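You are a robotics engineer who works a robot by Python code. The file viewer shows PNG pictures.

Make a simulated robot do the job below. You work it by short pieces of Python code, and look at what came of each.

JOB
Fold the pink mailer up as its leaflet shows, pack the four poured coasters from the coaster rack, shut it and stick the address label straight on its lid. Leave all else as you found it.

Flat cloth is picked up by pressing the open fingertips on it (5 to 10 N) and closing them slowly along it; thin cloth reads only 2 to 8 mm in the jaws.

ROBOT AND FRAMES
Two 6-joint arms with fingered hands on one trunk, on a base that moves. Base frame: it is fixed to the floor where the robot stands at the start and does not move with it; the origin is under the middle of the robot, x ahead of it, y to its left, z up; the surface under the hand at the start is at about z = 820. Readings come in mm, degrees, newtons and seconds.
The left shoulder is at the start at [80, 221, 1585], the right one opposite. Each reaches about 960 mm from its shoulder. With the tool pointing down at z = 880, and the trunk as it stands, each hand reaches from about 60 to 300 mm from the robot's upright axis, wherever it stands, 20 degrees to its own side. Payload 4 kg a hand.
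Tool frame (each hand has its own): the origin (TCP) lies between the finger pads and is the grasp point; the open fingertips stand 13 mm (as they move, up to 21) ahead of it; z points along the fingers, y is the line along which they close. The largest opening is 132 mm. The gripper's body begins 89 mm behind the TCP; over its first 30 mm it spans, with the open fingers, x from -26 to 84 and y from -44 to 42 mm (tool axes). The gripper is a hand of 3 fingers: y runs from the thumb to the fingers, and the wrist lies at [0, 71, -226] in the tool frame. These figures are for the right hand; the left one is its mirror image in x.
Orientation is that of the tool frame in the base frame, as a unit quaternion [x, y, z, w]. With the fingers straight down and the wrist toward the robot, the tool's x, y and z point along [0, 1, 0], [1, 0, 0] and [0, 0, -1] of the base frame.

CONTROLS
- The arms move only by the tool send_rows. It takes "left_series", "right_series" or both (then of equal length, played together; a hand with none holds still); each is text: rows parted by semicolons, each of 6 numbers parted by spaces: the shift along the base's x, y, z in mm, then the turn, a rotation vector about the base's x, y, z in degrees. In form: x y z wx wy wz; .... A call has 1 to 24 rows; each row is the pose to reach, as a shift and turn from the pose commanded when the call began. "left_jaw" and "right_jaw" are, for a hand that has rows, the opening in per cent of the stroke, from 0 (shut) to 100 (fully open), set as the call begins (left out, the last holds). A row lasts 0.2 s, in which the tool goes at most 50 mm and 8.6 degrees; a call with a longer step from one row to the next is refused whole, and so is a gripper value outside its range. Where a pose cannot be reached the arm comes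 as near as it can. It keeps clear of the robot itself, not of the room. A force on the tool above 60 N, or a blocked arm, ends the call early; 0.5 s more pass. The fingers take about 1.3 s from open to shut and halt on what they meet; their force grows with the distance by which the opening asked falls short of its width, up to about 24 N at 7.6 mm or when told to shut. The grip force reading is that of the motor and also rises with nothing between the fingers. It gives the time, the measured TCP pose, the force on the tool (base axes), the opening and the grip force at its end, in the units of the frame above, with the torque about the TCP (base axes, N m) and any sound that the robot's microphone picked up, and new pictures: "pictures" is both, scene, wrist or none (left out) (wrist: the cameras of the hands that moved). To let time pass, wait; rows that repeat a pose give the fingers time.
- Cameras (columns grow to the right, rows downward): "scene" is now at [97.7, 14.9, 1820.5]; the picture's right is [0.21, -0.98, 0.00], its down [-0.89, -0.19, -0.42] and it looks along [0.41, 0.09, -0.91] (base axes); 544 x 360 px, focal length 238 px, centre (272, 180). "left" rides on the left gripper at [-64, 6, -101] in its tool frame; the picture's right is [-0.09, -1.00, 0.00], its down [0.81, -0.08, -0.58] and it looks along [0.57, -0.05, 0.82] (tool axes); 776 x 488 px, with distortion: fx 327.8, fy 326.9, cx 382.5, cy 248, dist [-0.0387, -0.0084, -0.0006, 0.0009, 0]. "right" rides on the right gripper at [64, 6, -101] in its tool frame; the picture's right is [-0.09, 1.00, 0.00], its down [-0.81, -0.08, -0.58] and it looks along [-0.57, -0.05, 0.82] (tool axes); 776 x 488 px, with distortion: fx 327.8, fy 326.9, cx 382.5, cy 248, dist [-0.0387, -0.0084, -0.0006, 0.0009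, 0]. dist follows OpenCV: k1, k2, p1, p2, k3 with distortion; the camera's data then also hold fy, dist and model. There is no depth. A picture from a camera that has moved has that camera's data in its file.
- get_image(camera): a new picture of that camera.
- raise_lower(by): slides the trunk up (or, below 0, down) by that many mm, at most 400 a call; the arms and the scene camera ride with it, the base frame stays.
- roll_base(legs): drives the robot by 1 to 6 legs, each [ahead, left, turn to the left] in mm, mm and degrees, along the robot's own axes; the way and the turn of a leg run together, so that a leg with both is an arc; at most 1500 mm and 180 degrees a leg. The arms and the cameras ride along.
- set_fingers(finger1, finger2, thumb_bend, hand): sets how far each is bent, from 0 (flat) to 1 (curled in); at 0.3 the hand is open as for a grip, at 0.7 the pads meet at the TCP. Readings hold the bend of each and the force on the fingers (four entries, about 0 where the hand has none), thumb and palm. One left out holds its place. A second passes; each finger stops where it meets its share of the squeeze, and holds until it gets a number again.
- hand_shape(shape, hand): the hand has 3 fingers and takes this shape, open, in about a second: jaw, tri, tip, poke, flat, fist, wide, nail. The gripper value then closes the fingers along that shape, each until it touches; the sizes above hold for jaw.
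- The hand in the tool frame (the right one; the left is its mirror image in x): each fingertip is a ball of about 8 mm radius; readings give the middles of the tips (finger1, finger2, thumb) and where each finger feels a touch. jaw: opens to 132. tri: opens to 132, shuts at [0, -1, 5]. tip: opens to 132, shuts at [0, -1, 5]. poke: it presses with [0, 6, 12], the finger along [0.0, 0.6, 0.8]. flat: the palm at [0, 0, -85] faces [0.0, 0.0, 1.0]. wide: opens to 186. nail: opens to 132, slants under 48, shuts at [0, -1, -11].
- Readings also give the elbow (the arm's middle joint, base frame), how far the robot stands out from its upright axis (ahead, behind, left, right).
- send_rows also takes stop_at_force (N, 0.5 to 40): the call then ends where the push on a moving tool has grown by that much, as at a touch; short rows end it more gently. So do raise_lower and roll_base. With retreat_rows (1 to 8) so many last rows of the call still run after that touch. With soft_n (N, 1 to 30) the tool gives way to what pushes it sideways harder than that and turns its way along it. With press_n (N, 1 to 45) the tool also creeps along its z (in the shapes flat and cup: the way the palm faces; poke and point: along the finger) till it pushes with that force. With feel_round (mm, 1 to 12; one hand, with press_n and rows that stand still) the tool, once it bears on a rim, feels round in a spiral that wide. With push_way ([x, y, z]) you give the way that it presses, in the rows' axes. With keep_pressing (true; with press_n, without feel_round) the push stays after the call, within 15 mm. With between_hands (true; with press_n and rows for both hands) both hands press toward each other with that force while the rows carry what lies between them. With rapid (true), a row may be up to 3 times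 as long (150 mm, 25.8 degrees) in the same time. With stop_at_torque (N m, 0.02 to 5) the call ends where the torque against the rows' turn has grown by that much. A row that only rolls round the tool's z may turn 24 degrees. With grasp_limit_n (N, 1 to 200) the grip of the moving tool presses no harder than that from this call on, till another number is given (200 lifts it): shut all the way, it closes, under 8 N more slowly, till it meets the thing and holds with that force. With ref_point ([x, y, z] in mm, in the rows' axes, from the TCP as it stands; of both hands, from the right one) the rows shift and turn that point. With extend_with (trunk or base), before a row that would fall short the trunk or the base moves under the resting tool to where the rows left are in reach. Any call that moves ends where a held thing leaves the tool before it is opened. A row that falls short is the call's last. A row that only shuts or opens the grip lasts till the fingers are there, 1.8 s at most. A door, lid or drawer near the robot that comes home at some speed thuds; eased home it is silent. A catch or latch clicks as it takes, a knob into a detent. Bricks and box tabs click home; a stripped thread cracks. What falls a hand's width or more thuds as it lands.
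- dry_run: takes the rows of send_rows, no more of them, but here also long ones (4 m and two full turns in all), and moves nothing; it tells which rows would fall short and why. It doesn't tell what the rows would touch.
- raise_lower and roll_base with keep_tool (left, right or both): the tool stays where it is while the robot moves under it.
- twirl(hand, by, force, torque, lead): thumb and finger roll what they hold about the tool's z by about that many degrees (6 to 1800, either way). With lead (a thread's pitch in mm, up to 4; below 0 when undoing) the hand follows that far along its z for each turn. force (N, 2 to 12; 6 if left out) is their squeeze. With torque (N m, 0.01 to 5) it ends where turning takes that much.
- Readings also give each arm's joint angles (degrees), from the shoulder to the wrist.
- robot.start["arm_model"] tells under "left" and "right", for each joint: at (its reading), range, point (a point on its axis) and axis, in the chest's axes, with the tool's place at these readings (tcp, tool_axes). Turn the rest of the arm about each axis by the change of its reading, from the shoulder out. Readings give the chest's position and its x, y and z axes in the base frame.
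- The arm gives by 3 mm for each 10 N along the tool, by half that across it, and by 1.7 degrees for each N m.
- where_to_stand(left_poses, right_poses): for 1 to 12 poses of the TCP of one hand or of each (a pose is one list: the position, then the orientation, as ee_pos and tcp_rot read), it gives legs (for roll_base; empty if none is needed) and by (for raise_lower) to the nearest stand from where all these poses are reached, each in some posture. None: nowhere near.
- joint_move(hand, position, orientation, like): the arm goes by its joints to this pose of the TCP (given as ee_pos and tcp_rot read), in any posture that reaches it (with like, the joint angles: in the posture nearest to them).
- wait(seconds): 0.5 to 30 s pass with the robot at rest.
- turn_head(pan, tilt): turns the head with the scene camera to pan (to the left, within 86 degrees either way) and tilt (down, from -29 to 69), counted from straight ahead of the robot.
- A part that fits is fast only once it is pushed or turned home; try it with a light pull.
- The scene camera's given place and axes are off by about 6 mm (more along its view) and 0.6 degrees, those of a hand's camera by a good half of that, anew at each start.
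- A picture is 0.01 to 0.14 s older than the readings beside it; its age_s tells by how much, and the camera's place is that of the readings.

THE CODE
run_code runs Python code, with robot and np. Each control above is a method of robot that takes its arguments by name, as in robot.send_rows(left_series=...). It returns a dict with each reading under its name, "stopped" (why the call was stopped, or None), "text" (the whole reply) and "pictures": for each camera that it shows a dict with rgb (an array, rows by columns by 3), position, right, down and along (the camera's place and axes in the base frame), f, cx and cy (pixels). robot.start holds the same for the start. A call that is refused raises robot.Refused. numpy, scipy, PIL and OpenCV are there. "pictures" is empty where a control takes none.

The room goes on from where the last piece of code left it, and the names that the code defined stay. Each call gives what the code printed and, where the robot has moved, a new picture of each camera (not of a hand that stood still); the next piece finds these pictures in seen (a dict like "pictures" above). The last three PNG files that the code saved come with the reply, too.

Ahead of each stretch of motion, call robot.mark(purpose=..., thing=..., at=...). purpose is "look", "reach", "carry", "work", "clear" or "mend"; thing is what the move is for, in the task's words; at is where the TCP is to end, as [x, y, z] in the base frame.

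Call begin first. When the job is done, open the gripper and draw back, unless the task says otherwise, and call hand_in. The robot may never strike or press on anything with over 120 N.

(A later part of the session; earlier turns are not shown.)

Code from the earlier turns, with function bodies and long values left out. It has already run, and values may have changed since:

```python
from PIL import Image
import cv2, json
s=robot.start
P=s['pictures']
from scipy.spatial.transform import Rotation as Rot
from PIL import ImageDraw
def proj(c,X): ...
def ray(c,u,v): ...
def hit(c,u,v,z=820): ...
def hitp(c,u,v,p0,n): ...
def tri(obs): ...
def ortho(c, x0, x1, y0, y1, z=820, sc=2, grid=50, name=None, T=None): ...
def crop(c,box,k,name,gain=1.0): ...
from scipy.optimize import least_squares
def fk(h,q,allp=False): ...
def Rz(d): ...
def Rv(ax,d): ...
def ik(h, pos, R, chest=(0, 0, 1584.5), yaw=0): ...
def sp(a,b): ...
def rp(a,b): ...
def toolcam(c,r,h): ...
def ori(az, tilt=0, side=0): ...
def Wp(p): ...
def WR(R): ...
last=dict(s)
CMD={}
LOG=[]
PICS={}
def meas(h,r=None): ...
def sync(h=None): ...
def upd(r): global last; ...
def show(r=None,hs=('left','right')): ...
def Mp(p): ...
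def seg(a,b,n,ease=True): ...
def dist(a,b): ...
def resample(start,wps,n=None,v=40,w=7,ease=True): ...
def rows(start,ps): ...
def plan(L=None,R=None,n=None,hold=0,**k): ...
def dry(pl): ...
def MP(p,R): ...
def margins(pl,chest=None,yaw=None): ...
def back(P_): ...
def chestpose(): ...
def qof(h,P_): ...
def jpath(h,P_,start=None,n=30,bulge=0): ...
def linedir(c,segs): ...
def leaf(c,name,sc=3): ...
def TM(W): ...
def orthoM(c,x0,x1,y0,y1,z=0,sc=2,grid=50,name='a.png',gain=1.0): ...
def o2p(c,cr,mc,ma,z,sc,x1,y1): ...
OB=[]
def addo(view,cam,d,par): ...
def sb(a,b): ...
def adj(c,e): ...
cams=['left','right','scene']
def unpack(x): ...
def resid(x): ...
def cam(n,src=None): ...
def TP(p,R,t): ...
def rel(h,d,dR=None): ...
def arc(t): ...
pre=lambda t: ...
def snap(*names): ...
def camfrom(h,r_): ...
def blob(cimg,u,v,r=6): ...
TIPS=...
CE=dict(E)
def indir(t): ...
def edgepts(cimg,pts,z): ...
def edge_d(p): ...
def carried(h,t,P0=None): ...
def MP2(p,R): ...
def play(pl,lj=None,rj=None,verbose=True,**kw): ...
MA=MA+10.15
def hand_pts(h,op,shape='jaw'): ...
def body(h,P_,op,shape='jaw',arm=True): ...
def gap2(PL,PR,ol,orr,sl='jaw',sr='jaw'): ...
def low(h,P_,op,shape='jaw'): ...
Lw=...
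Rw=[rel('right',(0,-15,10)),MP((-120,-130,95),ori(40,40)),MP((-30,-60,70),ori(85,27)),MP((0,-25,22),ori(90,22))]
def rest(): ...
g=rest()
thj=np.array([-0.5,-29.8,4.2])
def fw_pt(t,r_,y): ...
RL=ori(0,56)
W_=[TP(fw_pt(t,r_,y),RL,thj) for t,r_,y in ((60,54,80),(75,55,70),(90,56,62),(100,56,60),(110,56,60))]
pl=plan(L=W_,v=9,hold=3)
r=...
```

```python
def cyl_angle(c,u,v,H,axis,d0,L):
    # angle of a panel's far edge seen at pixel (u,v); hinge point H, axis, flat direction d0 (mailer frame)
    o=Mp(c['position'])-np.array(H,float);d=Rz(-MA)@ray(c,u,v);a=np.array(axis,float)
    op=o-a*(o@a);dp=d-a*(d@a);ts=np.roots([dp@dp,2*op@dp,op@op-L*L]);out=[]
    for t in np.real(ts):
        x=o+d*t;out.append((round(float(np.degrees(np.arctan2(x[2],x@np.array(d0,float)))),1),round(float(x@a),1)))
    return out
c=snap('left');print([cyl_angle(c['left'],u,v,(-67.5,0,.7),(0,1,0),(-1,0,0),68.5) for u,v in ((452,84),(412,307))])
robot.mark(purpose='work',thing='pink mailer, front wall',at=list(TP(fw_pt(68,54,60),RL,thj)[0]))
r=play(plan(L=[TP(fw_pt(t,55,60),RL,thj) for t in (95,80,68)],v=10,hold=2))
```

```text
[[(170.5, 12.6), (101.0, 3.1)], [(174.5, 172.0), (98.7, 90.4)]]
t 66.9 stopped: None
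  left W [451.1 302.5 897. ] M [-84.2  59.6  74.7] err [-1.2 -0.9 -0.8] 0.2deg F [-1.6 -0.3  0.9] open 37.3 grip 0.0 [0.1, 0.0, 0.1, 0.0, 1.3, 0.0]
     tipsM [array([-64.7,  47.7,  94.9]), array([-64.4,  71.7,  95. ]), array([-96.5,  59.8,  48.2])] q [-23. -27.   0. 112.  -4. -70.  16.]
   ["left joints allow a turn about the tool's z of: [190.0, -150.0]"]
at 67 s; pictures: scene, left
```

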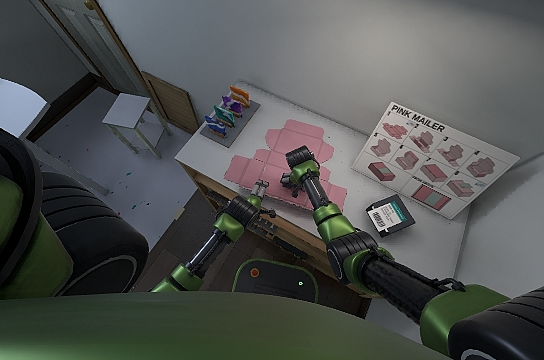

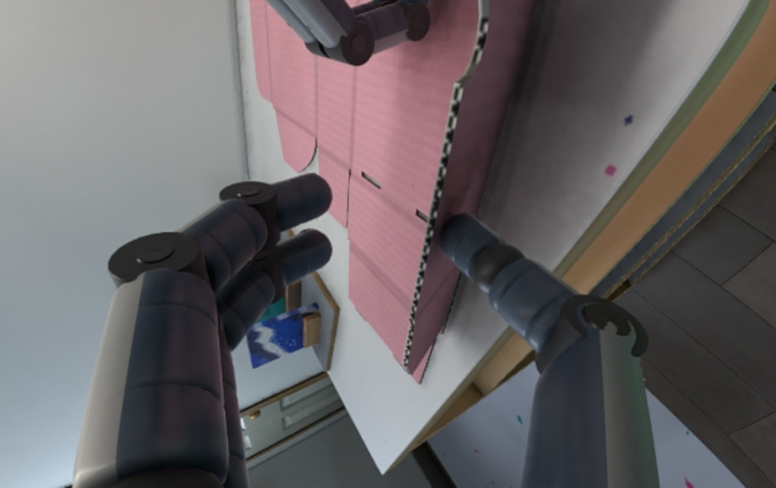

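```python
robot.mark(purpose='clear',thing='pink mailer, front wall',at=list(TP(fw_pt(33,54,70),RL,thj)[0]))
r=play(plan(L=[TP(fw_pt(t,54,y),RL,thj) for t,y in ((55,62),(43,66),(33,70))],v=10,hold=1))
robot.mark(purpose='reach',thing='pink mailer, floor',at=list(Wp((33,-28,5))))
CMD['right']=(CMD['right'][0],CMD['right'][1])
r=play(plan(R=[rel('right',(0,0,22)),rel('right',(32,0,24)),rel('right',(32,0,20))],v=12,hold=1))
c=snap('left','right')
orthoM(c['right'],-140,180,-200,260,z=1.3,sc=3,name='a.png',gain=1.0,grid=20)
crop(c['left'],(330,0,630,420),3,'b.png',1.3)
```

```text
t 68.2 stopped: None
  left W [430.  313.4 869.4] M [-105.5   70.1   47.1] err [-1.2 -0.4 -2.8] 0.1deg F [ 0.  -0.2 -0.7] open 39.9 grip 0.0 [0.0, 0.0, 0.1, 0.0, 0.1, 0.1]
     tipsM [array([-86.1,  58.2,  67.4]), array([-85.8,  82.2,  67.4]), array([-118.7,   69.8,   20.8])] q [-21. -30.   0. 109.  -4. -64.  15.]
   ["left joints allow a turn about the tool's z of: [190.0, -150.0]"]
t 69.7 stopped: None
  right W [567.2 215.  824.9] M [ 33.6 -25.6   2.6] err [ 2.2  1.1 -6.8] 0.2deg F [ 0.7 -1.  -0.2] open 0.1 grip 24.1 [0.1, 0.0, 0.0, 0.0, 0.1, 0.1]
     tipsM [array([ 21.9, -27.1,  14.8]), array([ 46.2, -26.9,  14.3]), array([ 33.8, -32.6,  13.2])] q [-28.  19.   0.  61. -14. -90. -54.]
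   ["right joints allow a turn about the tool's z of: [240.0, -110.0]"]
at 72 s; pictures: scene, right, left, a.png, b.png
```

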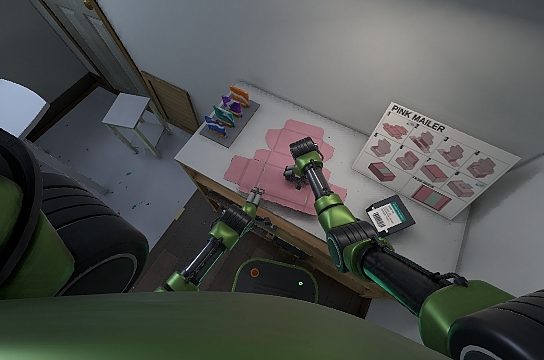

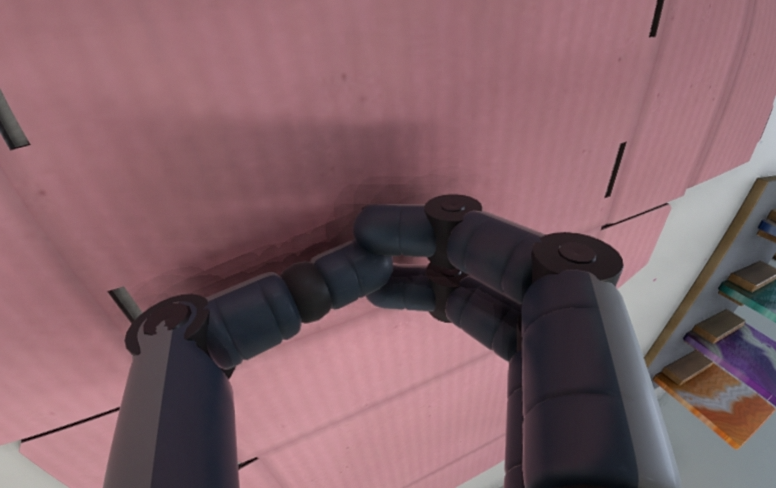

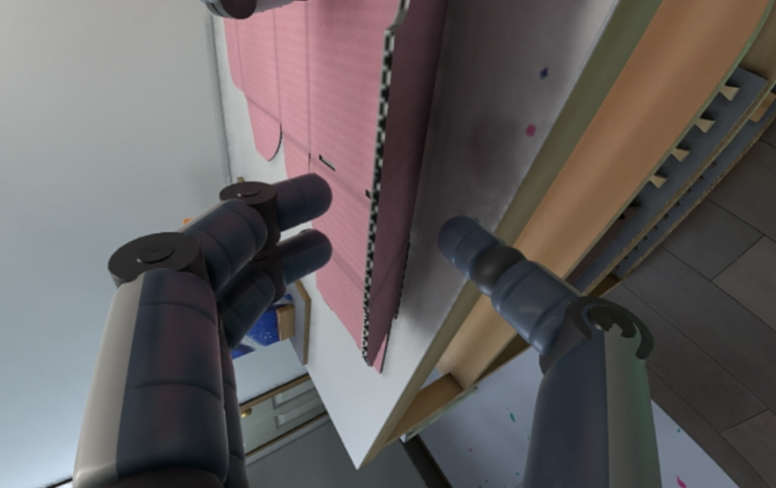

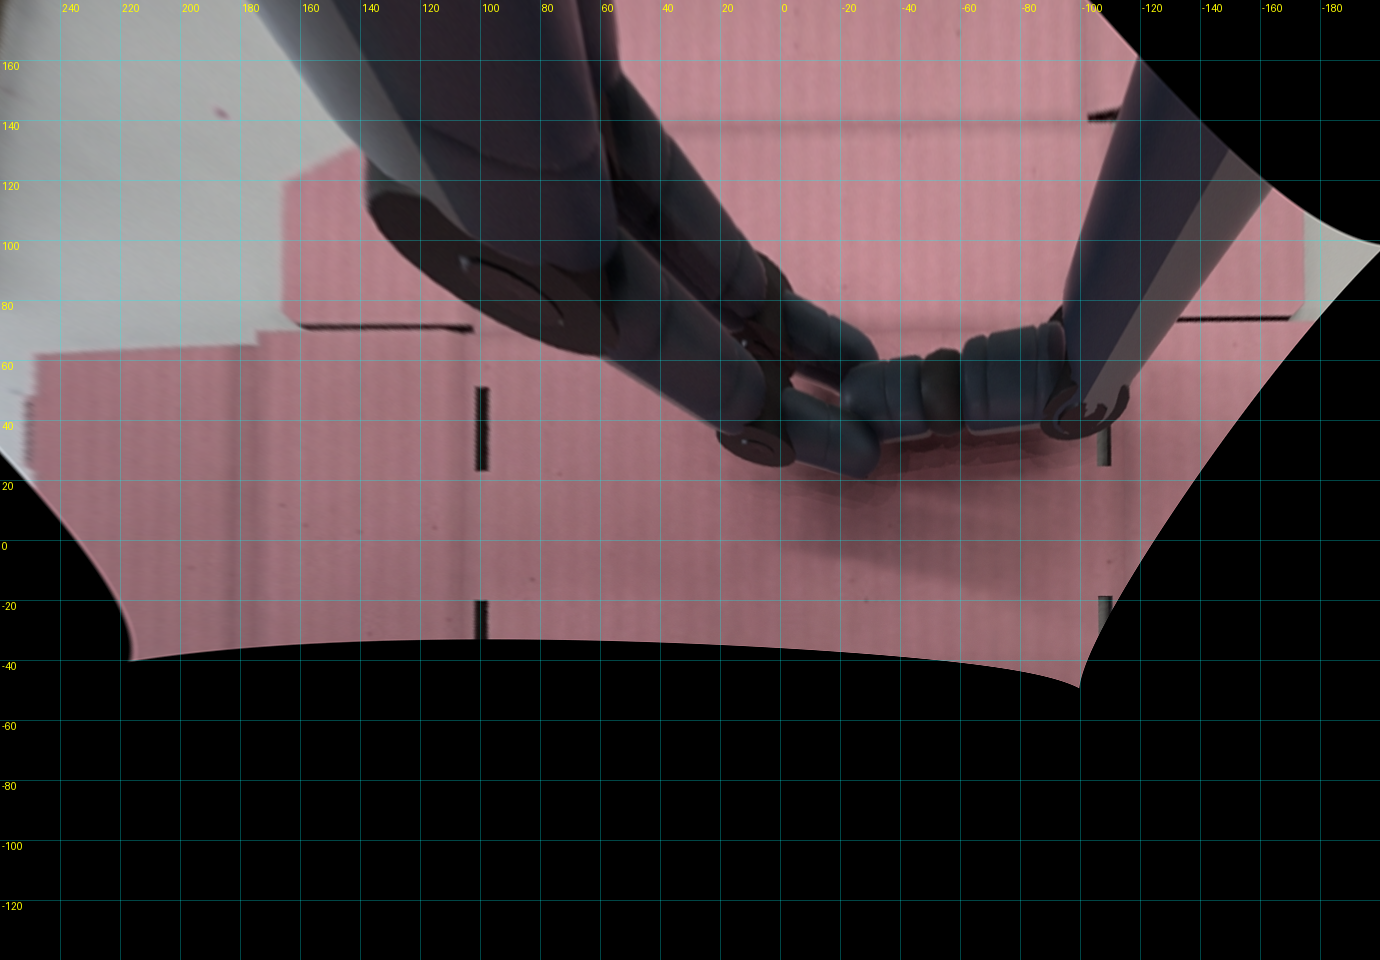

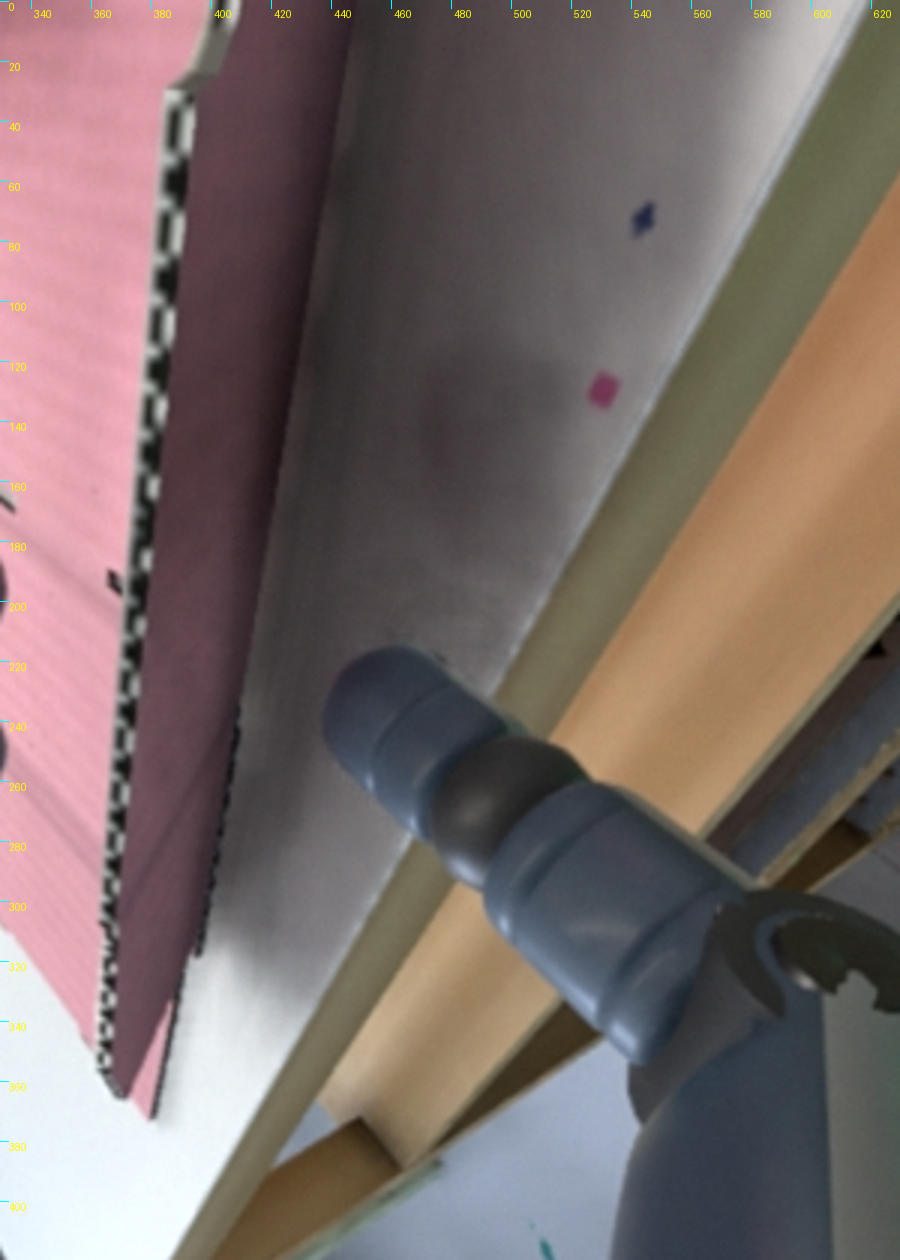

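```python
MC=Wp((2,-3,0));MA+=0.4
for L_ in (66,68.5): print([cyl_angle(c['left'],u,v,(-67.5,0,1.2),(0,1,0),(-1,0,0),L_) for u,v in ((389.5,29),(366,305))])
print([Mp(hit(c['left'],u,v,MC[2])) for u,v in ((447,0),(425,130),(408,235))],Mp(c['left']['position']))
```

```text
[[(-159.4, 8.6), (49.7, 7.9)], [(-158.5, 227.4), (49.3, 100.5)]]
[[(-158.9, 8.6), (49.2, 7.9)], [(-158.0, 229.9), (48.8, 98.0)]]
[array([-73.1,  -3.5,   0. ]), array([-72.5,  46.1,   0. ]), array([-72.6, 103.7,   0. ])] [-187.2    7.3  105.8]
at 72 s; pictures: none, as the robot has not moved
```

```python
sync('right')
robot.mark(purpose='work',thing='pink mailer, hold the floor down',at=list(rel('right',(0,0,-6))[0]))
r=play({'right':[rel('right',(0,0,-3))]+[rel('right',(0,0,-5))]*3},press_n=20,push_way=[0,0,-1],keep_pressing=True)
W_=[TP(fw_pt(t,r_,y),RL,thj) for t,r_,y in ((50,54,66),(65,54,62),(80,55,58),(95,55,55),(110,55,55),(125,54,55),(137,53,55),(148,53,55))]
print([gap2(a,meas('right'),40,0,'jaw','nail') for a in W_])
pl=plan(L=W_,v=14,hold=3);margins(pl)
robot.mark(purpose='work',thing='pink mailer, front wall',at=list(W_[-1][0]))
if min(gap2(a,meas('right'),40,0,'jaw','nail')[0] for a in W_)>10:
    r=play(pl);show(r,('right',))
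```

```text
t 74.4 stopped: None
  right W [567.6 217.3 817.7] M [ 31.8 -20.5  -4.6] err [0.4 2.3 5.9] 0.5deg F [-3.9  3.7 19.8] open 0.1 grip 23.8 [0.0, 0.0, 0.0, 0.1, 0.0, 0.1]
     tipsM [array([ 19.8, -23.4,   9.6]), array([ 43.7, -23.8,   9. ]), array([ 32.5, -26.7,   9.6])] q [-28.  20.   0.  58. -14. -88. -53.]
   ["right joints allow a turn about the tool's z of: [240.0, -110.0]"]
[(88, 'f_dist', 'cam'), (81, 'f_dist', 'cam'), (72, 'f_dist', 'f_prox'), (61, 'f_dist', 'f_prox'), (51, 'f_dist', 'f_prox'), (41, 'f_dist', 'f_mid'), (33, 'f_dist', 'f_mid'), (26, 'f_dist', 'f_mid')]
left [37, 36, 35, 35, 36, 38, 41, 43, 44, 44, 44, 44]
t 77.9 stopped: None
  left W [521.7 292.5 886.5] M [-15.1  54.1  64.2] err [-1.1 -1.4  1. ] 0.4deg F [-8.1  1.7 11.1] open 36.9 grip 0.0 [0.0, 0.1, 0.0, 0.1, 13.6, 0.1]
     tipsM [array([ 4.6, 42.2, 84.3]), array([ 4.8, 66.2, 84.4]), array([-26.1,  53.7,  42. ])] q [-21. -16.   0. 103.  -4. -72.  14.]
   ["left joints allow a turn about the tool's z of: [190.0, -150.0]"]
t 77.9 stopped: None
  right W [570.7 216.7 817.9] M [ 34.9 -21.   -4.4] err [3.5 1.7 6.1] 0.6deg F [ 2.8  1.8 19. ] open 0.1 grip 23.9 [0.1, 0.0, 0.1, 0.0, 0.0, 0.0]
     tipsM [array([ 22.9, -24. ,   9.8]), array([ 46.8, -24.3,   9.2]), array([ 35.6, -27.3,   9.8])] q [-27.  21.   0.  57. -14. -88. -53.]
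   ["left joints allow a turn about the tool's z of: [190.0, -150.0]"]
at 79 s; pictures: scene, right, left
```

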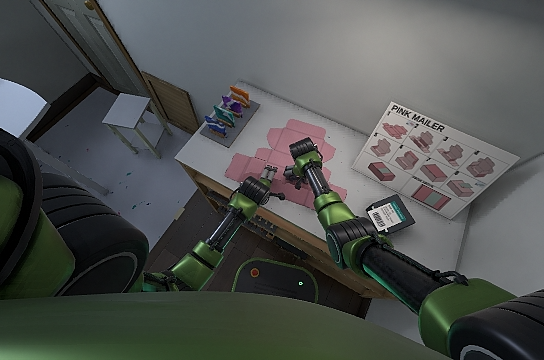

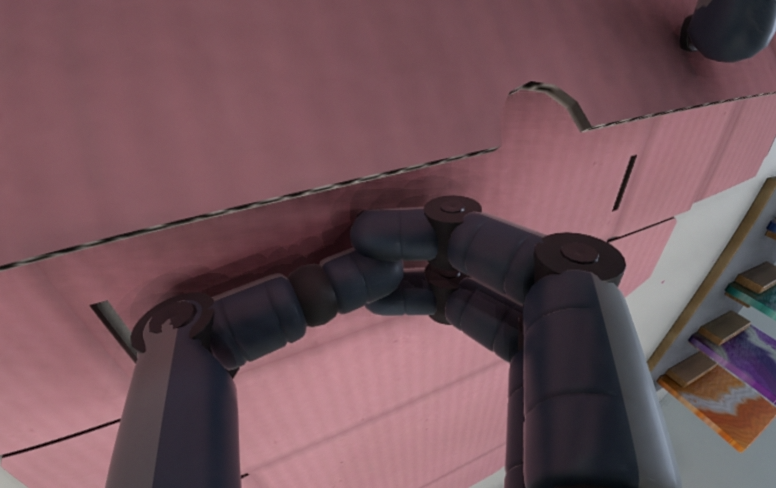

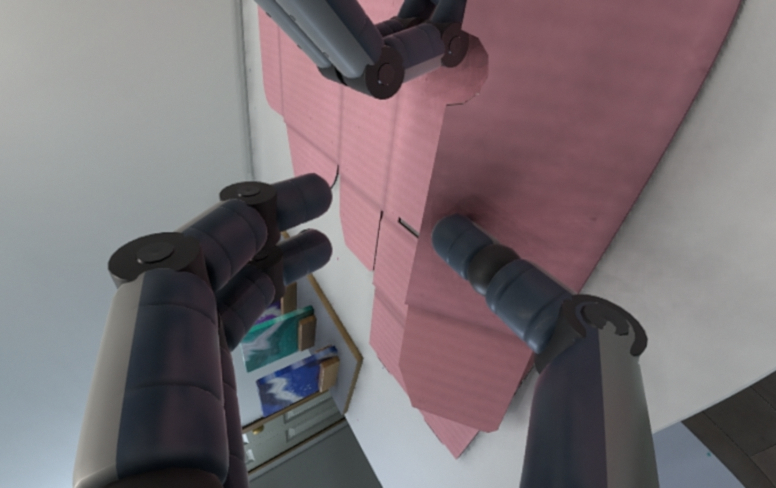

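```python
c=snap('left','right');PICS['e']=c
X1,e=tri([(c['left'],445,106),(c['right'],586,129)]);print('notch corner',Mp(X1),e)
print('slots',[Mp(hit(c['right'],u,v,MC[2]+2)) for u,v in ((633,156),(617,210))],[Mp(hit(c['left'],u,v,MC[2]+2)) for u,v in ((400,219),(382,212))])
print('base edge',[Mp(hit(c['left'],u,v,MC[2]+1)) for u,v in ((744,2),(660,165),(583,286))])
robot.mark(purpose='clear',thing='pink mailer, front wall',at=list(TP(fw_pt(60,54,55),RL,thj)[0]))
r=play(plan(L=[TP(fw_pt(t,54,55),RL,thj) for t in (130,110,90,75,62)],v=16,hold=1))
```

```text
notch corner [-12.    8.   45.3] [array([-5.8,  1.2]), array([-6.8, -7.3])]
slots [array([ 28. , 102.7,   2. ]), array([ 56.1, 104.1,   2. ])] [array([50.4, 94.6,  2. ]), array([71.2, 99.9,  2. ])]
base edge [array([-67.4, -31.6,   1. ]), array([-66.2,  13.1,   1. ]), array([-64.2,  64. ,   1. ])]
t 84.5 stopped: None
  left W [447.9 293.9 892.2] M [-88.9  54.5  69.9] err [-1.5 -0.9 -1.4] 0.2deg F [ 0.5 -0.5  0. ] open 39.0 grip 0.2 [0.0, 0.0, 0.0, 0.0, 0.1, 0.0]
     tipsM [array([-69.4,  42.6,  90.1]), array([-69.1,  66.6,  90.3]), array([-101.9,   54.4,   44.1])] q [-26. -27.   0. 111.  -6. -69.  20.]
   ["left joints allow a turn about the tool's z of: [190.0, -140.0]"]
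at 85 s; pictures: scene, left
```

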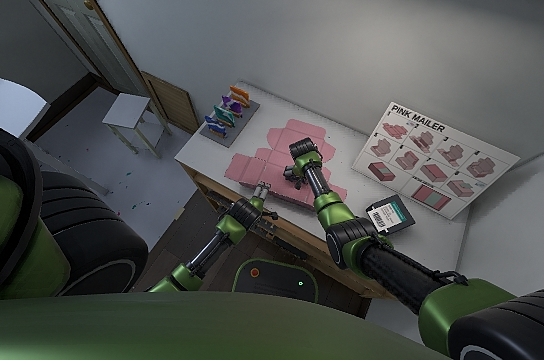

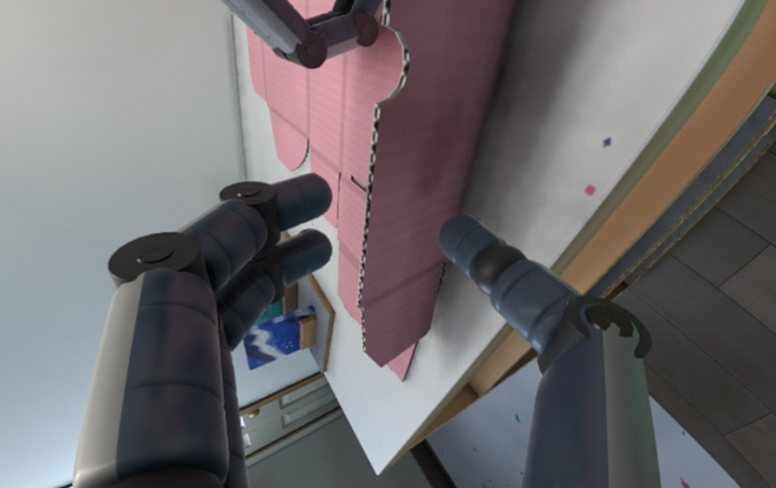

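```python
def raw(*ns): return {n_:robot.get_image(camera=n_)['pictures'][n_] for n_ in ns}
PICS['f']=raw('left','right','scene');RD={'f':dict(last)}
F_=PICS['f']
crop(F_['left'],(270,0,520,300),5,'a.png',1.4)
crop(F_['right'],(0,0,776,488),2,'b.png',1.3)
crop(F_['left'],(280,0,660,400),3,'c.png',1.3)
for h in('left','right'):
    tc=toolcam(F_[h],last,h);print(h,tc['position'],[proj(adj(tc,CE[h]),t) for t in last[h+'_fingertips']],[proj(tc,t) for t in last[h+'_fingertips']])
p,R=meas('right');print([proj(adj(F_['left'],CE['left']),p+R@t) for t in last['right_fingertips']])
```

```text
left [-64.9   5.8 -99.1] [array([300. , 203.5]), array([302.5, 257.1]), array([450.4, 245.2])] [array([306.1, 195.9]), array([308.2, 251. ]), array([458.1, 238. ])]
right [  66.     7.4 -100.8] [array([374. , 235.9]), array([381.4, 292.9]), array([371.8, 269.2])] [array([380.7, 231.4]), array([387.2, 289.1]), array([378. , 265.1])]
[array([369. ,  -2.8]), array([347.8,  -3.4]), array([358.1,  -7.6])]
at 88 s; pictures: a.png, b.png, c.png
```

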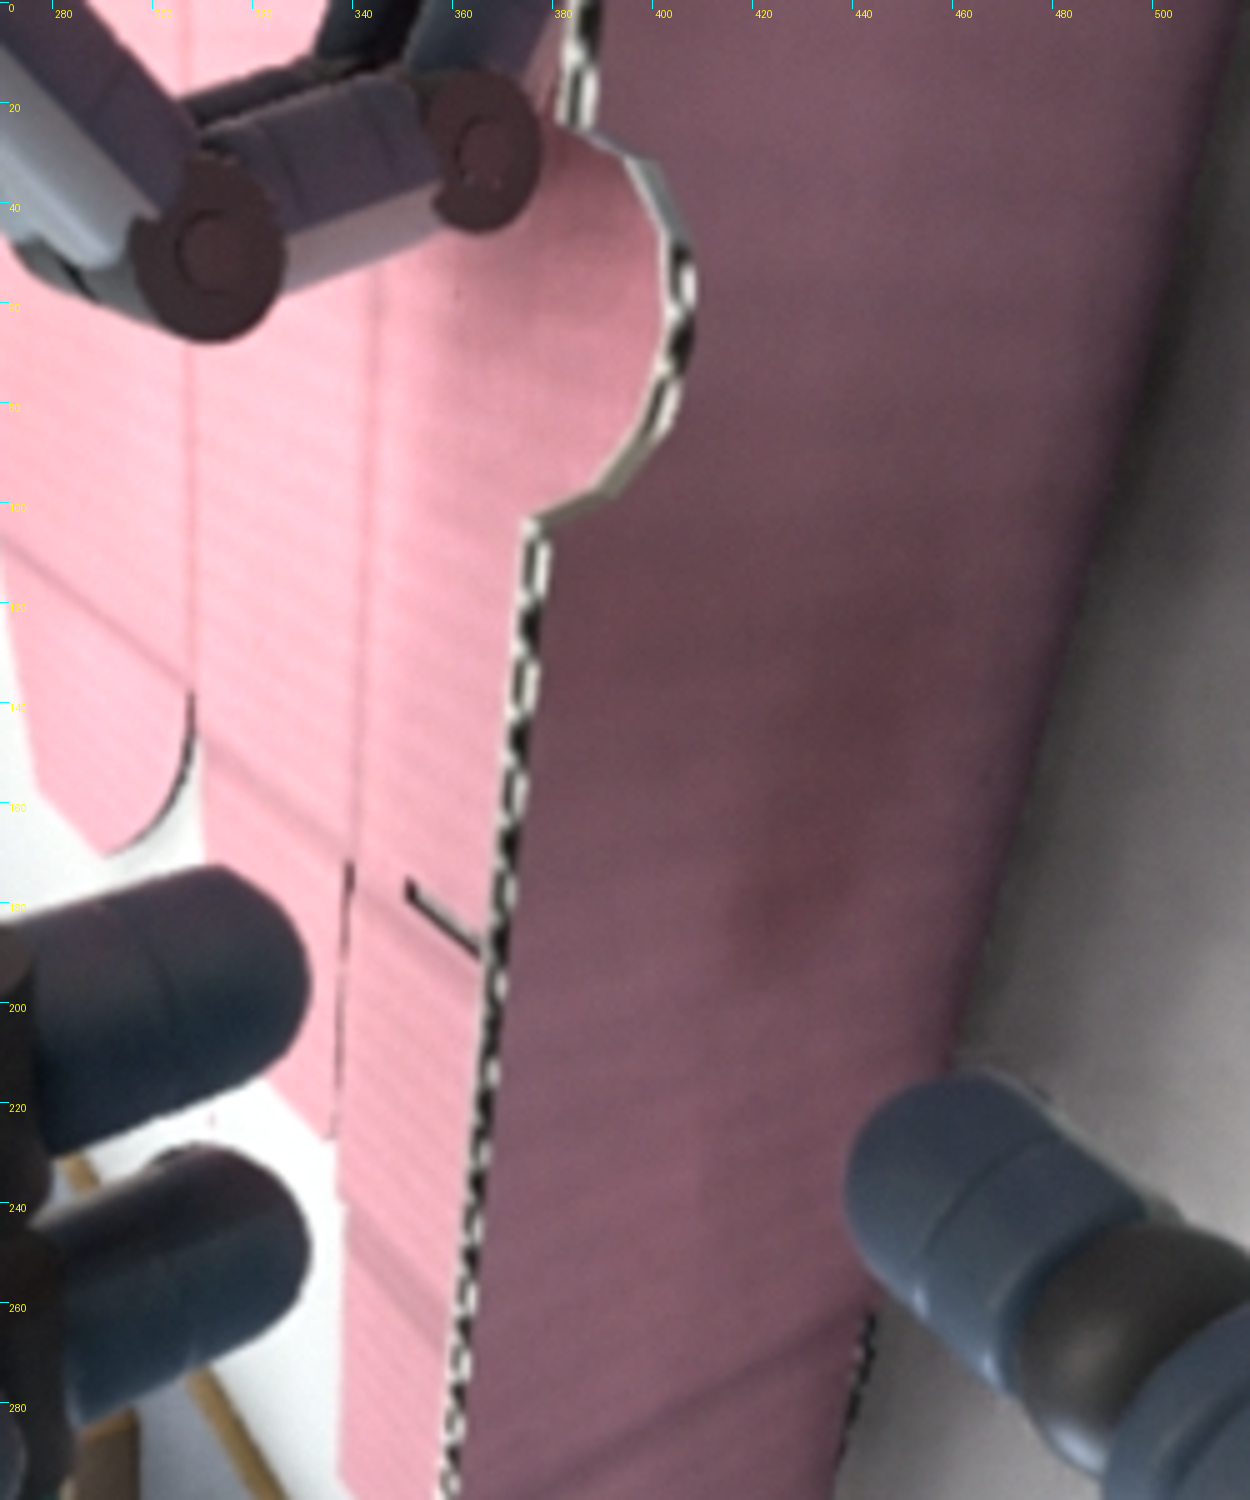

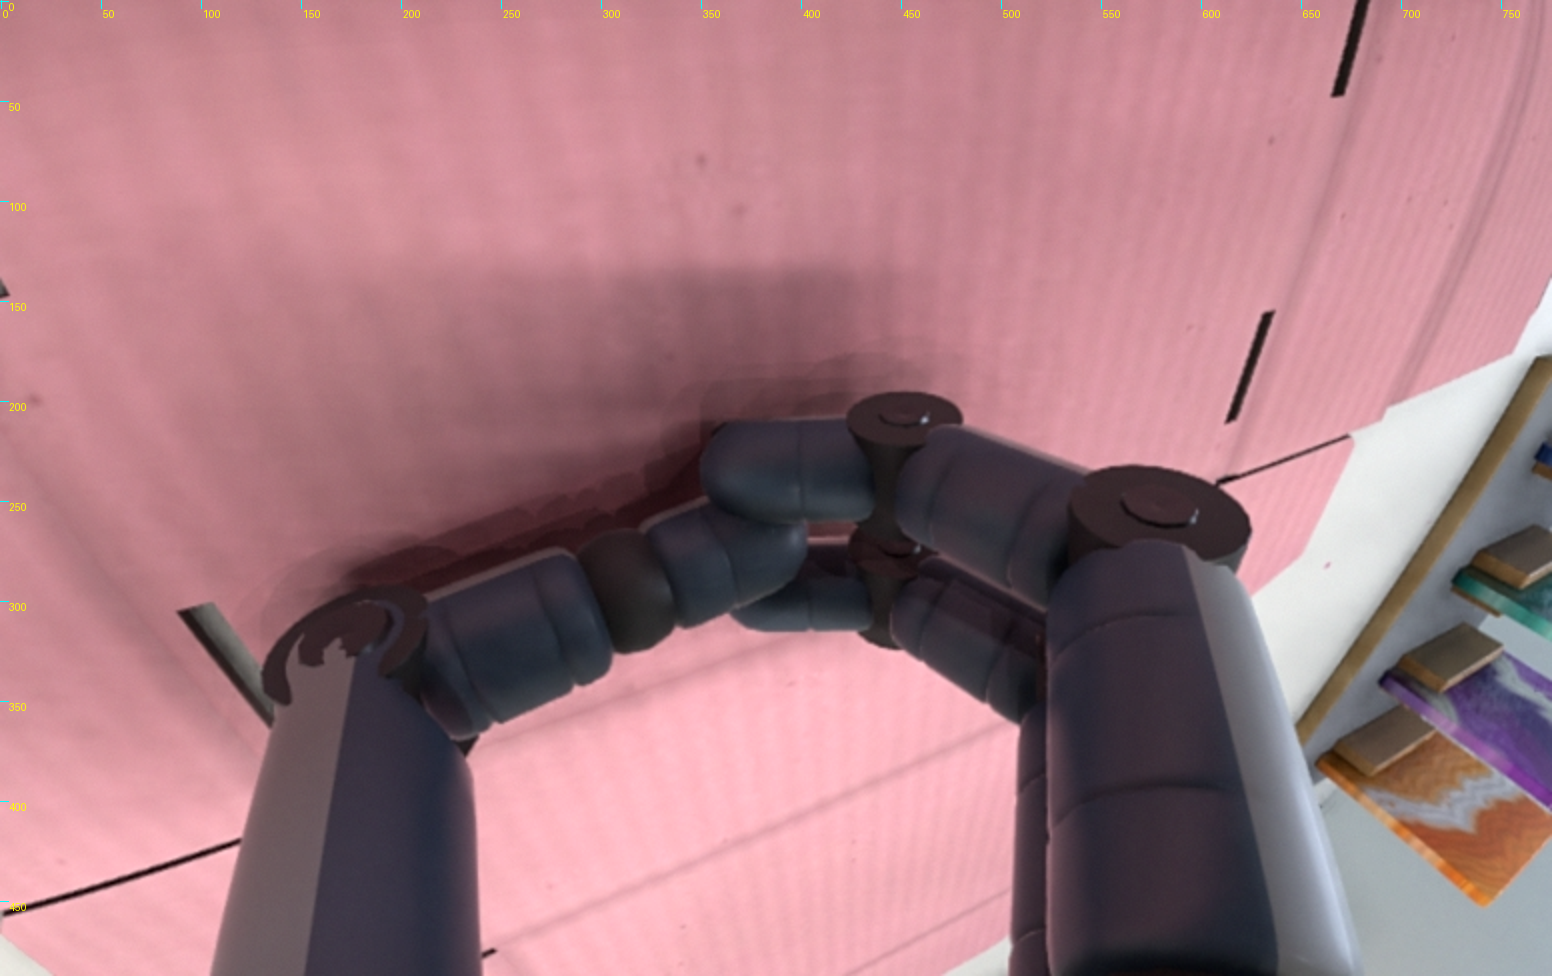

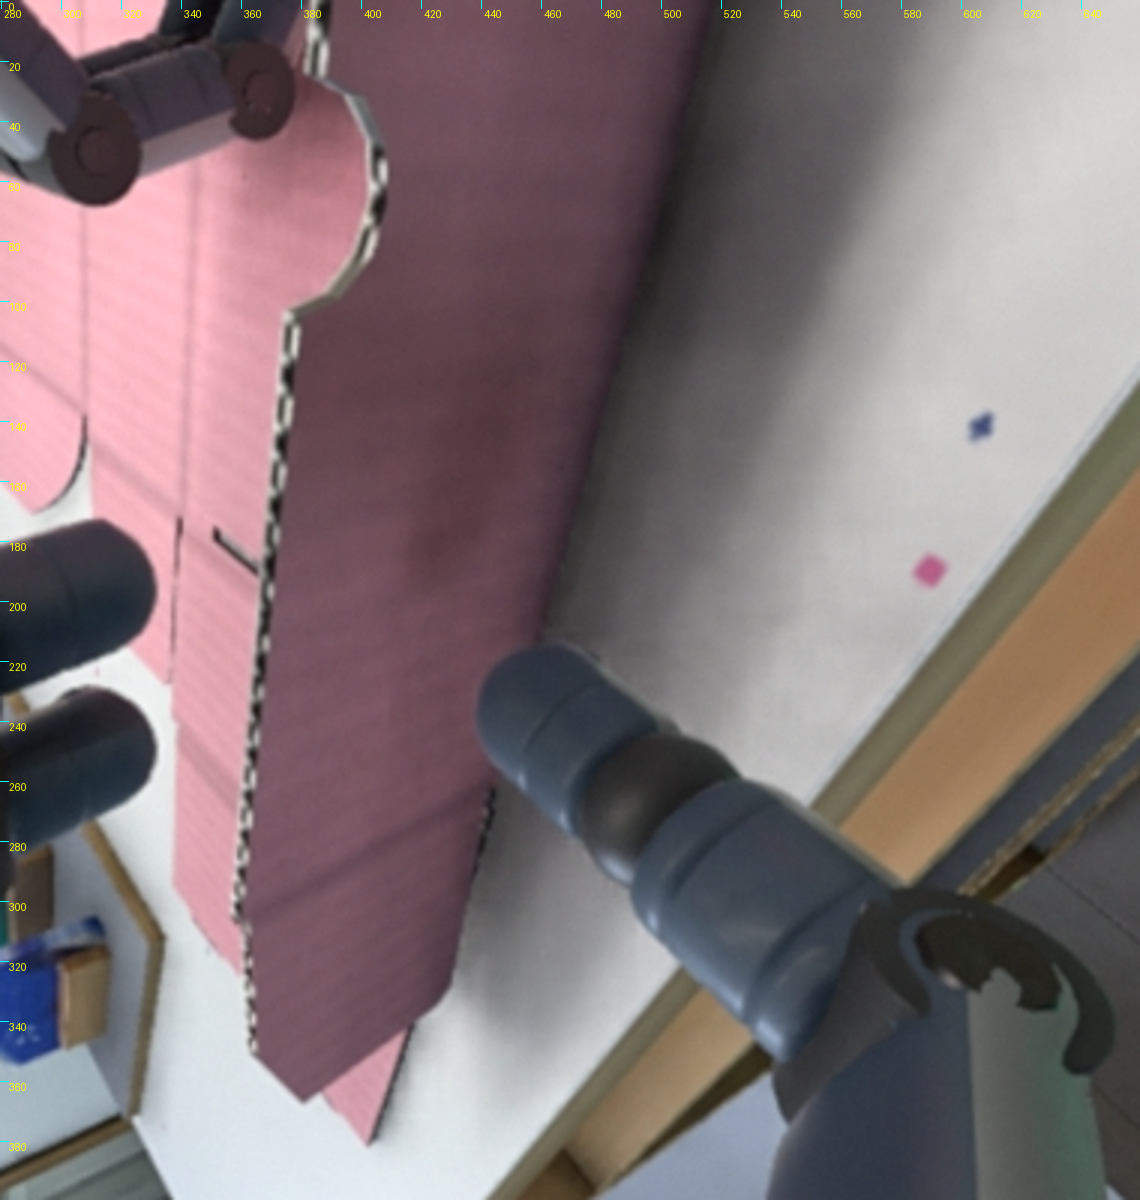

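```python
def unadj(c_,e):
    M2=np.array([c_['right'],c_['down'],c_['along']]).T;M=M2@Rot.from_rotvec(np.radians(e[3:6])).as_matrix().T
    d=dict(c_);d['position']=c_['position']-M@e[:3];d['right'],d['down'],d['along']=M.T;return d
PICS['e']={h:unadj(PICS['e'][h],CE[h]) for h in('left','right')}
def nominal(h):
    m=-1 if h=='left' else 1;d=dict(P[h]);ts=[toolcam(PICS[v][h],r_,h) for v,r_ in(('0',s),('b',LOG[2]),('f',RD['f']))]
    M=Rot.from_matrix([np.array([t['right'],t['down'],t['along']]).T for t in ts]).mean().as_matrix()
    d['position']=np.array([64.*m,6,-101]);d['right'],d['down'],d['along']=M.T;return d
TC={h:nominal(h) for h in('left','right')}
for h in TC: print(h,[np.round(TC[h][k_]*1000) for k_ in('right','down','along')])
TIPS=[t for t in TIPS if t[0]=='right']+[('left',[-12,27.8,4.9],(309.5,196)),('left',[12,27.8,4.9],(311.5,249.5)),('left',[0,-29,4.1],(459.5,237))]
addo('f','left',dict(Fa=(351,177),Fb=(339.5,172),pZ=(312,223.5),Fc=(337,239),Fd=(337,294),Fe=(307.5,138)),None)
addo('f','right',dict(Fa=(615,210.5),Fb=(608,241),pZ=(663.5,282.5),Fc=(692,204),Fd=(756,176)),None)
addo('e','left',dict(Ea=(445,106),Eb=(400,219),Ec=(382,212)),None);addo('e','right',dict(Ea=(586,129),Eb=(617,210),Ec=(609.5,240)),None)
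OB=[o for o in OB if o[2]!='Fe']
names=sorted({o[2] for o in OB});views=sorted({(o[0],o[1]) for o in OB})
def basefix(c_,b):
    d=dict(c_);Rr=Rz(b[2]);d['position']=Rr@c_['position']+[b[0],b[1],0]
    for k_ in('right','down','along'): d[k_]=Rr@c_[k_]
    return d
def resid2(x):
    b=x[-3:];E,V,X,zt=unpack(x[:-3]);r=list(b/[2,2,.2])
    cc={v:adj(PICS[v[0]][v[1]],E[v[1]]+V[v]) for v in views}
    for v in views:
        if v[0] in '0a': cc[v]=basefix(cc[v],b)
    for v,c_,k_,uv in OB: r+=list((proj(cc[(v,c_)],X[names.index(k_)])-uv)/(0.5 if c_=='scene' else 1.0))
    for h,t,uv in TIPS: r+=list((proj(adj(TC[h],E[h]),t)-uv)/1.5)
    for c_ in cams: r+=list(E[c_]/(np.array([2.5]*3+[.3]*3)*(2 if c_=='scene' else 1)))
    for v in views: r+=list(V[v]/np.array([.8]*3+[.15]*3))
    for i,n_ in enumerate(names):
        if n_[0]=='p': r.append((X[i,2]-zt)/.2)
        elif n_[0] in 'stF' or n_ in('Eb','Ec'): r.append((X[i,2]-zt-1.5)/.6)
        elif n_[0] in 'weino': r.append((X[i,2]-zt-2)/1.5)
    return np.array(r)
X0=[]
for n_ in names:
    o=[(PICS[v][c_],*uv) for v,c_,k_,uv in OB if k_==n_]
    X0.append(tri(o)[0] if len(o)>1 else hit(*o[0],823))
sol=least_squares(resid2,np.r_[np.zeros(18+6*len(views)),np.ravel(X0),822,0,0,0],loss='cauchy',f_scale=2)
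E,V,X,zt=unpack(sol.x[:-3]);print('table',zt,'cost',sol.cost,len(sol.fun),'base',sol.x[-3:])
for c_ in cams: print(c_,np.round(E[c_],2).tolist())
for v in views: print(v,np.round(V[v],2).tolist())
print([proj(adj(TC[h],E[h]),t)-uv for h,t,uv in TIPS])
rr=sol.fun[3:3+2*len(OB)].reshape(-1,2);print([(o[:3],x.round(1)) for o,x in zip(OB,rr) if np.abs(x).max()>2.5])
PT=dict(zip(names,X));print({k_:Mp(v) for k_,v in PT.items() if k_[0] in 'EF'},np.linalg.norm(PT['sLF']-PT['sRF']),np.linalg.norm(PT['tLB']-PT['tLF']))
```

```text
left [array([ -93., -996.,    0.]), array([ 814.,  -76., -576.]), array([573., -53., 818.])]
right [array([-93., 996.,  -1.]), array([-814.,  -76., -576.]), array([-574.,  -53.,  817.])]
table 825.1367381011024 cost 78.98350423042851 411 base [-0.3  0.7  0. ]
left [-0.03, -1.29, -1.42, 0.04, -0.15, -0.11]
right [2.45, -2.33, 0.1, -0.1, 0.18, 0.14]
scene [-0.14, 1.59, 9.66, -0.77, -0.21, 0.23]
('0', 'scene') [-0.01, 0.03, 0.07, -0.03, 0.0, -0.0]
('a', 'left') [0.48, -0.19, 0.02, 0.04, 0.01, 0.02]
('a', 'right') [0.68, 0.36, -0.28, -0.01, 0.15, 0.1]
('b', 'left') [0.08, -0.38, 0.0, 0.07, -0.02, 0.01]
('b', 'right') [0.52, -0.47, -0.01, 0.03, 0.08, 0.01]
('b', 'scene') [0.0, 0.01, 0.05, 0.0, -0.01, 0.01]
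('c', 'left') [0.26, 0.44, -0.12, -0.04, 0.05, -0.03]
('c', 'right') [0.09, 0.15, -0.11, -0.04, 0.02, 0.02]
('d', 'right') [-0.31, 1.28, 0.12, -0.07, -0.02, -0.04]
('e', 'left') [0.04, 0.45, 0.03, -0.06, -0.0, 0.01]
('e', 'right') [-0.5, 0.08, 0.36, -0.01, -0.07, -0.01]
('f', 'left') [-0.33, 0.39, -0.07, -0.06, -0.04, -0.05]
('f', 'right') [-0.66, -0.28, 0.7, -0.0, -0.12, -0.02]
[array([-0.1, -1.4]), array([-0.4,  0.3]), array([-1.4, -0.1]), array([1. , 1.4]), array([ 1.8, -2.6]), array([-0.3,  0.2]), array([-0. , -0.9]), array([ 0., -0.]), array([-0.7, -0.1])]
[(('a', 'left', 'pT'), array([48.9, 47. ])), (('a', 'right', 'p3'), array([  -2.3, -292.7]))]
{'Ea': array([-10.8,   9.7,  44.9]), 'Eb': array([52.6, 97.9,  4.6]), 'Ec': array([ 72.1, 102. ,   4.3]), 'Fa': array([52. , 97.5,  4.3]), 'Fb': array([ 70.8, 100.4,   4.3]), 'Fc': array([ 69.3, 169.8,   4.6]), 'Fd': array([ 68.7, 243.9,   4.7])} 202.50247455525744 135.59295724696617
at 88 s; pictures: none, as the robot has not moved
```

```python
OB=[o for o in OB if o[:3] not in (('a','left','pT'),('a','right','p3'))]
sol=least_squares(lambda x:np.r_[resid2(x),(x[-4]-822.2)/.4],sol.x,loss='soft_l1',f_scale=2)
E,V,X,zt=unpack(sol.x[:-3]);print('table',zt,'cost',sol.cost,'base',sol.x[-3:])
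for c_ in cams: print(c_,np.round(E[c_],2).tolist())
print([proj(adj(TC[h],E[h]),t)-uv for h,t,uv in TIPS])
CE=dict(E);PT=dict(zip(names,X));print({k_:Mp(v) for k_,v in PT.items() if k_[0] in 'EF'},np.linalg.norm(PT['sLF']-PT['sRF']),np.linalg.norm(PT['tLB']-PT['tLF']))
# flat blank in its own frame
c0=(PT['sLF']+PT['sLN']+PT['sRF']+PT['sRN'])/4;d_=PT['sLF']+PT['sLN']-PT['sRF']-PT['sRN'];a0=np.degrees(np.arctan2(-d_[0],d_[1]))
print({k_:(Rz(-a0)@(v-c0)).round(1).tolist() for k_,v in PT.items() if k_[0] in 'stweino'})
cl=adj(F_['left'],CE['left']);cr=adj(F_['right'],CE['right'])
print('base edge',[Mp(hit(cl,u,v,MC[2]+.5)) for u,v in ((517,2),(487,113),(459,210),(444,262))])
print('right cam',[Mp(hit(cr,u,v,MC[2]+2)) for u,v in ((615,210.5),(634,155.5),(668.5,48),(97,303),(608,241))])
for yy,(u,v) in ((-11,(385,24)),(11,(376.5,104)),(105,(358,305))): print(Mp(hitp(cl,u,v,MC+[0,0,69.5],[0,0,1])))
```

```text
table 822.5497092221517 cost 35.074816675049355 base [-0.   0.3 -0.1]
left [-0.19, -1.31, -0.83, 0.0, -0.05, -0.08]
right [2.69, -2.38, 0.87, -0.12, 0.05, 0.15]
scene [0.35, 2.22, 5.17, -0.73, -0.23, 0.22]
[array([ 0.4, -1.7]), array([0. , 0.3]), array([-1.8, -0.1]), array([1.5, 1.2]), array([ 2.4, -2.4]), array([-1. ,  0.4]), array([-0.6, -1.3]), array([-0.5, -0.2]), array([-0.5, -0.4])]
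{'Ea': array([-9.9, 10.5, 43.7]), 'Eb': array([ 54.9, 100.4,   2. ]), 'Ec': array([ 74.8, 104.7,   1.7]), 'Fa': array([54.3, 99.8,  1.8]), 'Fb': array([ 73.5, 102.8,   1.8]), 'Fc': array([ 71.9, 173.1,   2.1]), 'Fd': array([ 71.4, 248.1,   2.1])} 204.0601031394634 137.15666030706197
{'eLB': [116.4, 167.6, 0.4], 'eRB': [115.9, -167.7, 0.6], 'eRF': [-116.8, -166.9, 0.8], 'iLF': [60.2, 249.5, 0.5], 'iRF': [60.2, -250.6, 0.0], 'iRN': [-61.3, -248.8, 0.5], 'nL': [-135.0, 11.2, 0.7], 'nR': [-135.1, -10.4, 1.0], 'oRN': [-68.6, -176.5, 0.4], 'sLF': [35.2, 102.1, -0.1], 'sLN': [-35.2, 102.0, -0.2], 'sRF': [35.2, -102.0, 0.2], 'sRN': [-35.2, -102.1, 0.0], 'tLB': [68.8, 106.1, -0.1], 'tLF': [-68.4, 106.0, -0.0], 'tRB': [68.7, -105.9, -0.1], 'tRF': [-68.1, -105.5, -0.1], 'wL': [237.5, 156.2, 0.6], 'wR': [238.1, -156.4, 0.4]}
base edge [array([-66.7, -24. ,   0.5]), array([-65.5,  18.5,   0.5]), array([-63.5,  70.2,   0.5]), array([-62.2, 107.4,   0.5])]
right cam [array([ 55.4, 103.2,   2. ]), array([ 27.3, 103.7,   2. ]), array([-15.7, 105. ,   2. ]), array([  21.6, -102.7,    2. ]), array([ 74.8, 106.3,   2. ])]
[-78.5 -11.6  69.5]
[-77.4   9.7  69.5]
[-74.6 100.   69.5]
at 88 s; pictures: none, as the robot has not moved
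```

```python
MC=Wp((3.1,0.7,0));MA-=1.55
ST=dict(F=79,B=0,lid=0,tuck=0,eFL=0,eFR=0,eBL=0,eBR=0,wL=0,wR=0,oL=0,sL=0,iL=0,oR=0,sR=0,iR=0)
EAR=[(0,2),(56,2),(62,7),(62,49),(39,62),(0,65)];WING=[(0,1.5),(12,4),(25,12),(38,26),(49,42),(58,58),(58,102),(0,122)]
def frames(st):
    # each panel: origin, along-hinge axis a, outward axis d, inner normal n (mailer frame)
    def fold(o,a,d,n,t): t=np.radians(t);return (np.array(o,float),np.array(a,float),np.cos(t)*np.array(d)+np.sin(t)*np.array(n),np.cos(t)*np.array(n)-np.sin(t)*np.array(d))
    Z=np.array([0,0,1.]);Y=np.array([0,1.,0]);X=np.array([1.,0,0]);f={}
    f['floor']=(Z*1.0,Y,X,Z)
    f['F']=fold((-67.5,0,1),Y,-X,Z,st['F']);f['B']=fold((67.5,0,1),Y,X,Z,st['B'])
    o,a,d,n=f['B'];f['lid']=fold(o+69*d,a,d,n,st['lid']);o,a,d,n=f['lid'];f['tuck']=fold(o+131*d,a,d,n,st['tuck'])
    for S,g in(('L',1),('R',-1)):
        for w in 'FB':
            o,a,d,n=f[w];f['e'+w+S]=fold(o+105*g*Y,d,g*Y,n,st['e'+w+S])
        o,a,d,n=f['lid'];f['w'+S]=fold(o+99*g*Y,d,g*Y,n,st['w'+S])
        f['o'+S]=fold((0,109*g,1),X,g*Y,Z,st['o'+S]);o,a,d,n=f['o'+S];f['s'+S]=fold(o+68*d,a,d,n,st['s'+S]);o,a,d,n=f['s'+S];f['i'+S]=fold(o+7.5*d,a,d,n,st['i'+S])
    return f
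SH={'floor':[(-109,-67.5),(109,-67.5),(109,67.5),(-109,67.5)],'F':[(-105,0),(105,0),(105,67.5),(-105,67.5)],'B':[(-105,0),(105,0),(105,69),(-105,69)],'lid':[(-99,0),(99,0),(99,131),(-99,131)],
'tuck':[(-93,0),(93,0),(93,46),(88,58),(76,63),(-76,63),(-88,58),(-93,46)]}
for S in 'LR':
    for w in 'FB': SH['e'+w+S]=[(b,a) for a,b in EAR]
    SH['w'+S]=[(b,a) for a,b in WING];SH['o'+S]=[(-68.5,0),(68.5,0),(68.5,68),(-68.5,68)];SH['s'+S]=[(-64.5,0),(64.5,0),(64.5,7.5),(-64.5,7.5)];SH['i'+S]=[(-64,0),(64,0),(61,65.5),(-61,65.5)]
def polys(st): return {k_:np.array([o+a*u+d*v for u,v in SH[k_]]) for k_,(o,a,d,n) in frames(st).items()}
def pp(k_,u,v,w=0,st=None):
    o,a,d,n=frames({**ST,**(st or {})})[k_];return o+a*u+d*v+n*w
def clear(h,P_,op,shape='jaw',st=None,skip=(),thr=12,BR=None,Bt=None):
    W,r_,tg=body(h,P_,op,shape);Q=(W-MC)@Rz(MA)
    if BR is not None: Q=(Q-Bt)@BR
    out={}
    for k_,(o,a,d,n) in frames({**ST,**(st or {})}).items():
        if k_ in skip: continue
        u=(Q-o)@a;v=(Q-o)@d;w=(Q-o)@n;cn=np.array(SH[k_],np.float32)
        e=np.array([max(0,-cv2.pointPolygonTest(cn,(float(x),float(y)),True)) for x,y in zip(u,v)])
        D=np.hypot(e,w)-r_-1;i=D.argmin()
        if D[i]<thr: out[k_]=(int(round(D[i])),tg[i])
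    return out
def overlay(c_,name,st=None,k=2,box=None,gain=1.2,BR=np.eye(3),Bt=np.zeros(3),extra=()):
    box=box or (0,0,c_['rgb'].shape[1],c_['rgb'].shape[0])
    im=Image.fromarray(np.clip(c_['rgb']*gain,0,255).astype(np.uint8)).crop(box);im=im.resize((im.width*k,im.height*k),Image.BICUBIC);d=ImageDraw.Draw(im,'RGBA')
    for k_,pg in polys({**ST,**(st or {})}).items():
        pts=np.concatenate([a+(b-a)*np.linspace(0,1,8)[:,None] for a,b in zip(pg,np.roll(pg,-1,0))]);W=MC+(pts@BR.T+Bt)@Rz(MA).T
        dd=W-c_['position'];ok=(dd@c_['along'])/np.linalg.norm(dd,axis=1)>0.5;uv=(proj(c_,W)-box[:2]+.5)*k
        for i in range(len(uv)-1):
            if ok[i] and ok[i+1]: d.line([tuple(uv[i]),tuple(uv[i+1])],fill=(0,255,0,170))
    st_=50 if k<3 else 20
    for u in range(-(-box[0]//st_)*st_,box[2],st_): d.line([((u-box[0]+.5)*k,0),((u-box[0]+.5)*k,8)],fill=(0,255,255));d.text(((u-box[0]+.5)*k+2,8),str(u),fill=(255,255,0))
    for v in range(-(-box[1]//st_)*st_,box[3],st_): d.line([(0,(v-box[1]+.5)*k),(8,(v-box[1]+.5)*k)],fill=(0,255,255));d.text((9,(v-box[1]+.5)*k),str(v),fill=(255,255,0))
    im.save(name)
overlay(adj(F_['left'],CE['left']),'a.png');overlay(adj(F_['scene'],CE['scene']),'b.png',k=7,box=(210,105,370,235),gain=1)
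print(MC,MA)
G=MP(pp('F',-12,43),ori(0,17))
Lw=[MP((-84,35,72),ori(0,40)),G]
pl=plan(L=Lw,v=20);margins(pl);print([clear('left',a,39) for a in pl['left']])
```

```text
[539.2 238.9 822.3] -2.3000000000000003
left [35, 31, 21, 14, 7, 3, 0]
[{}, {}, {}, {}, {}, {}, {}]
at 88 s; pictures: a.png, b.png
```

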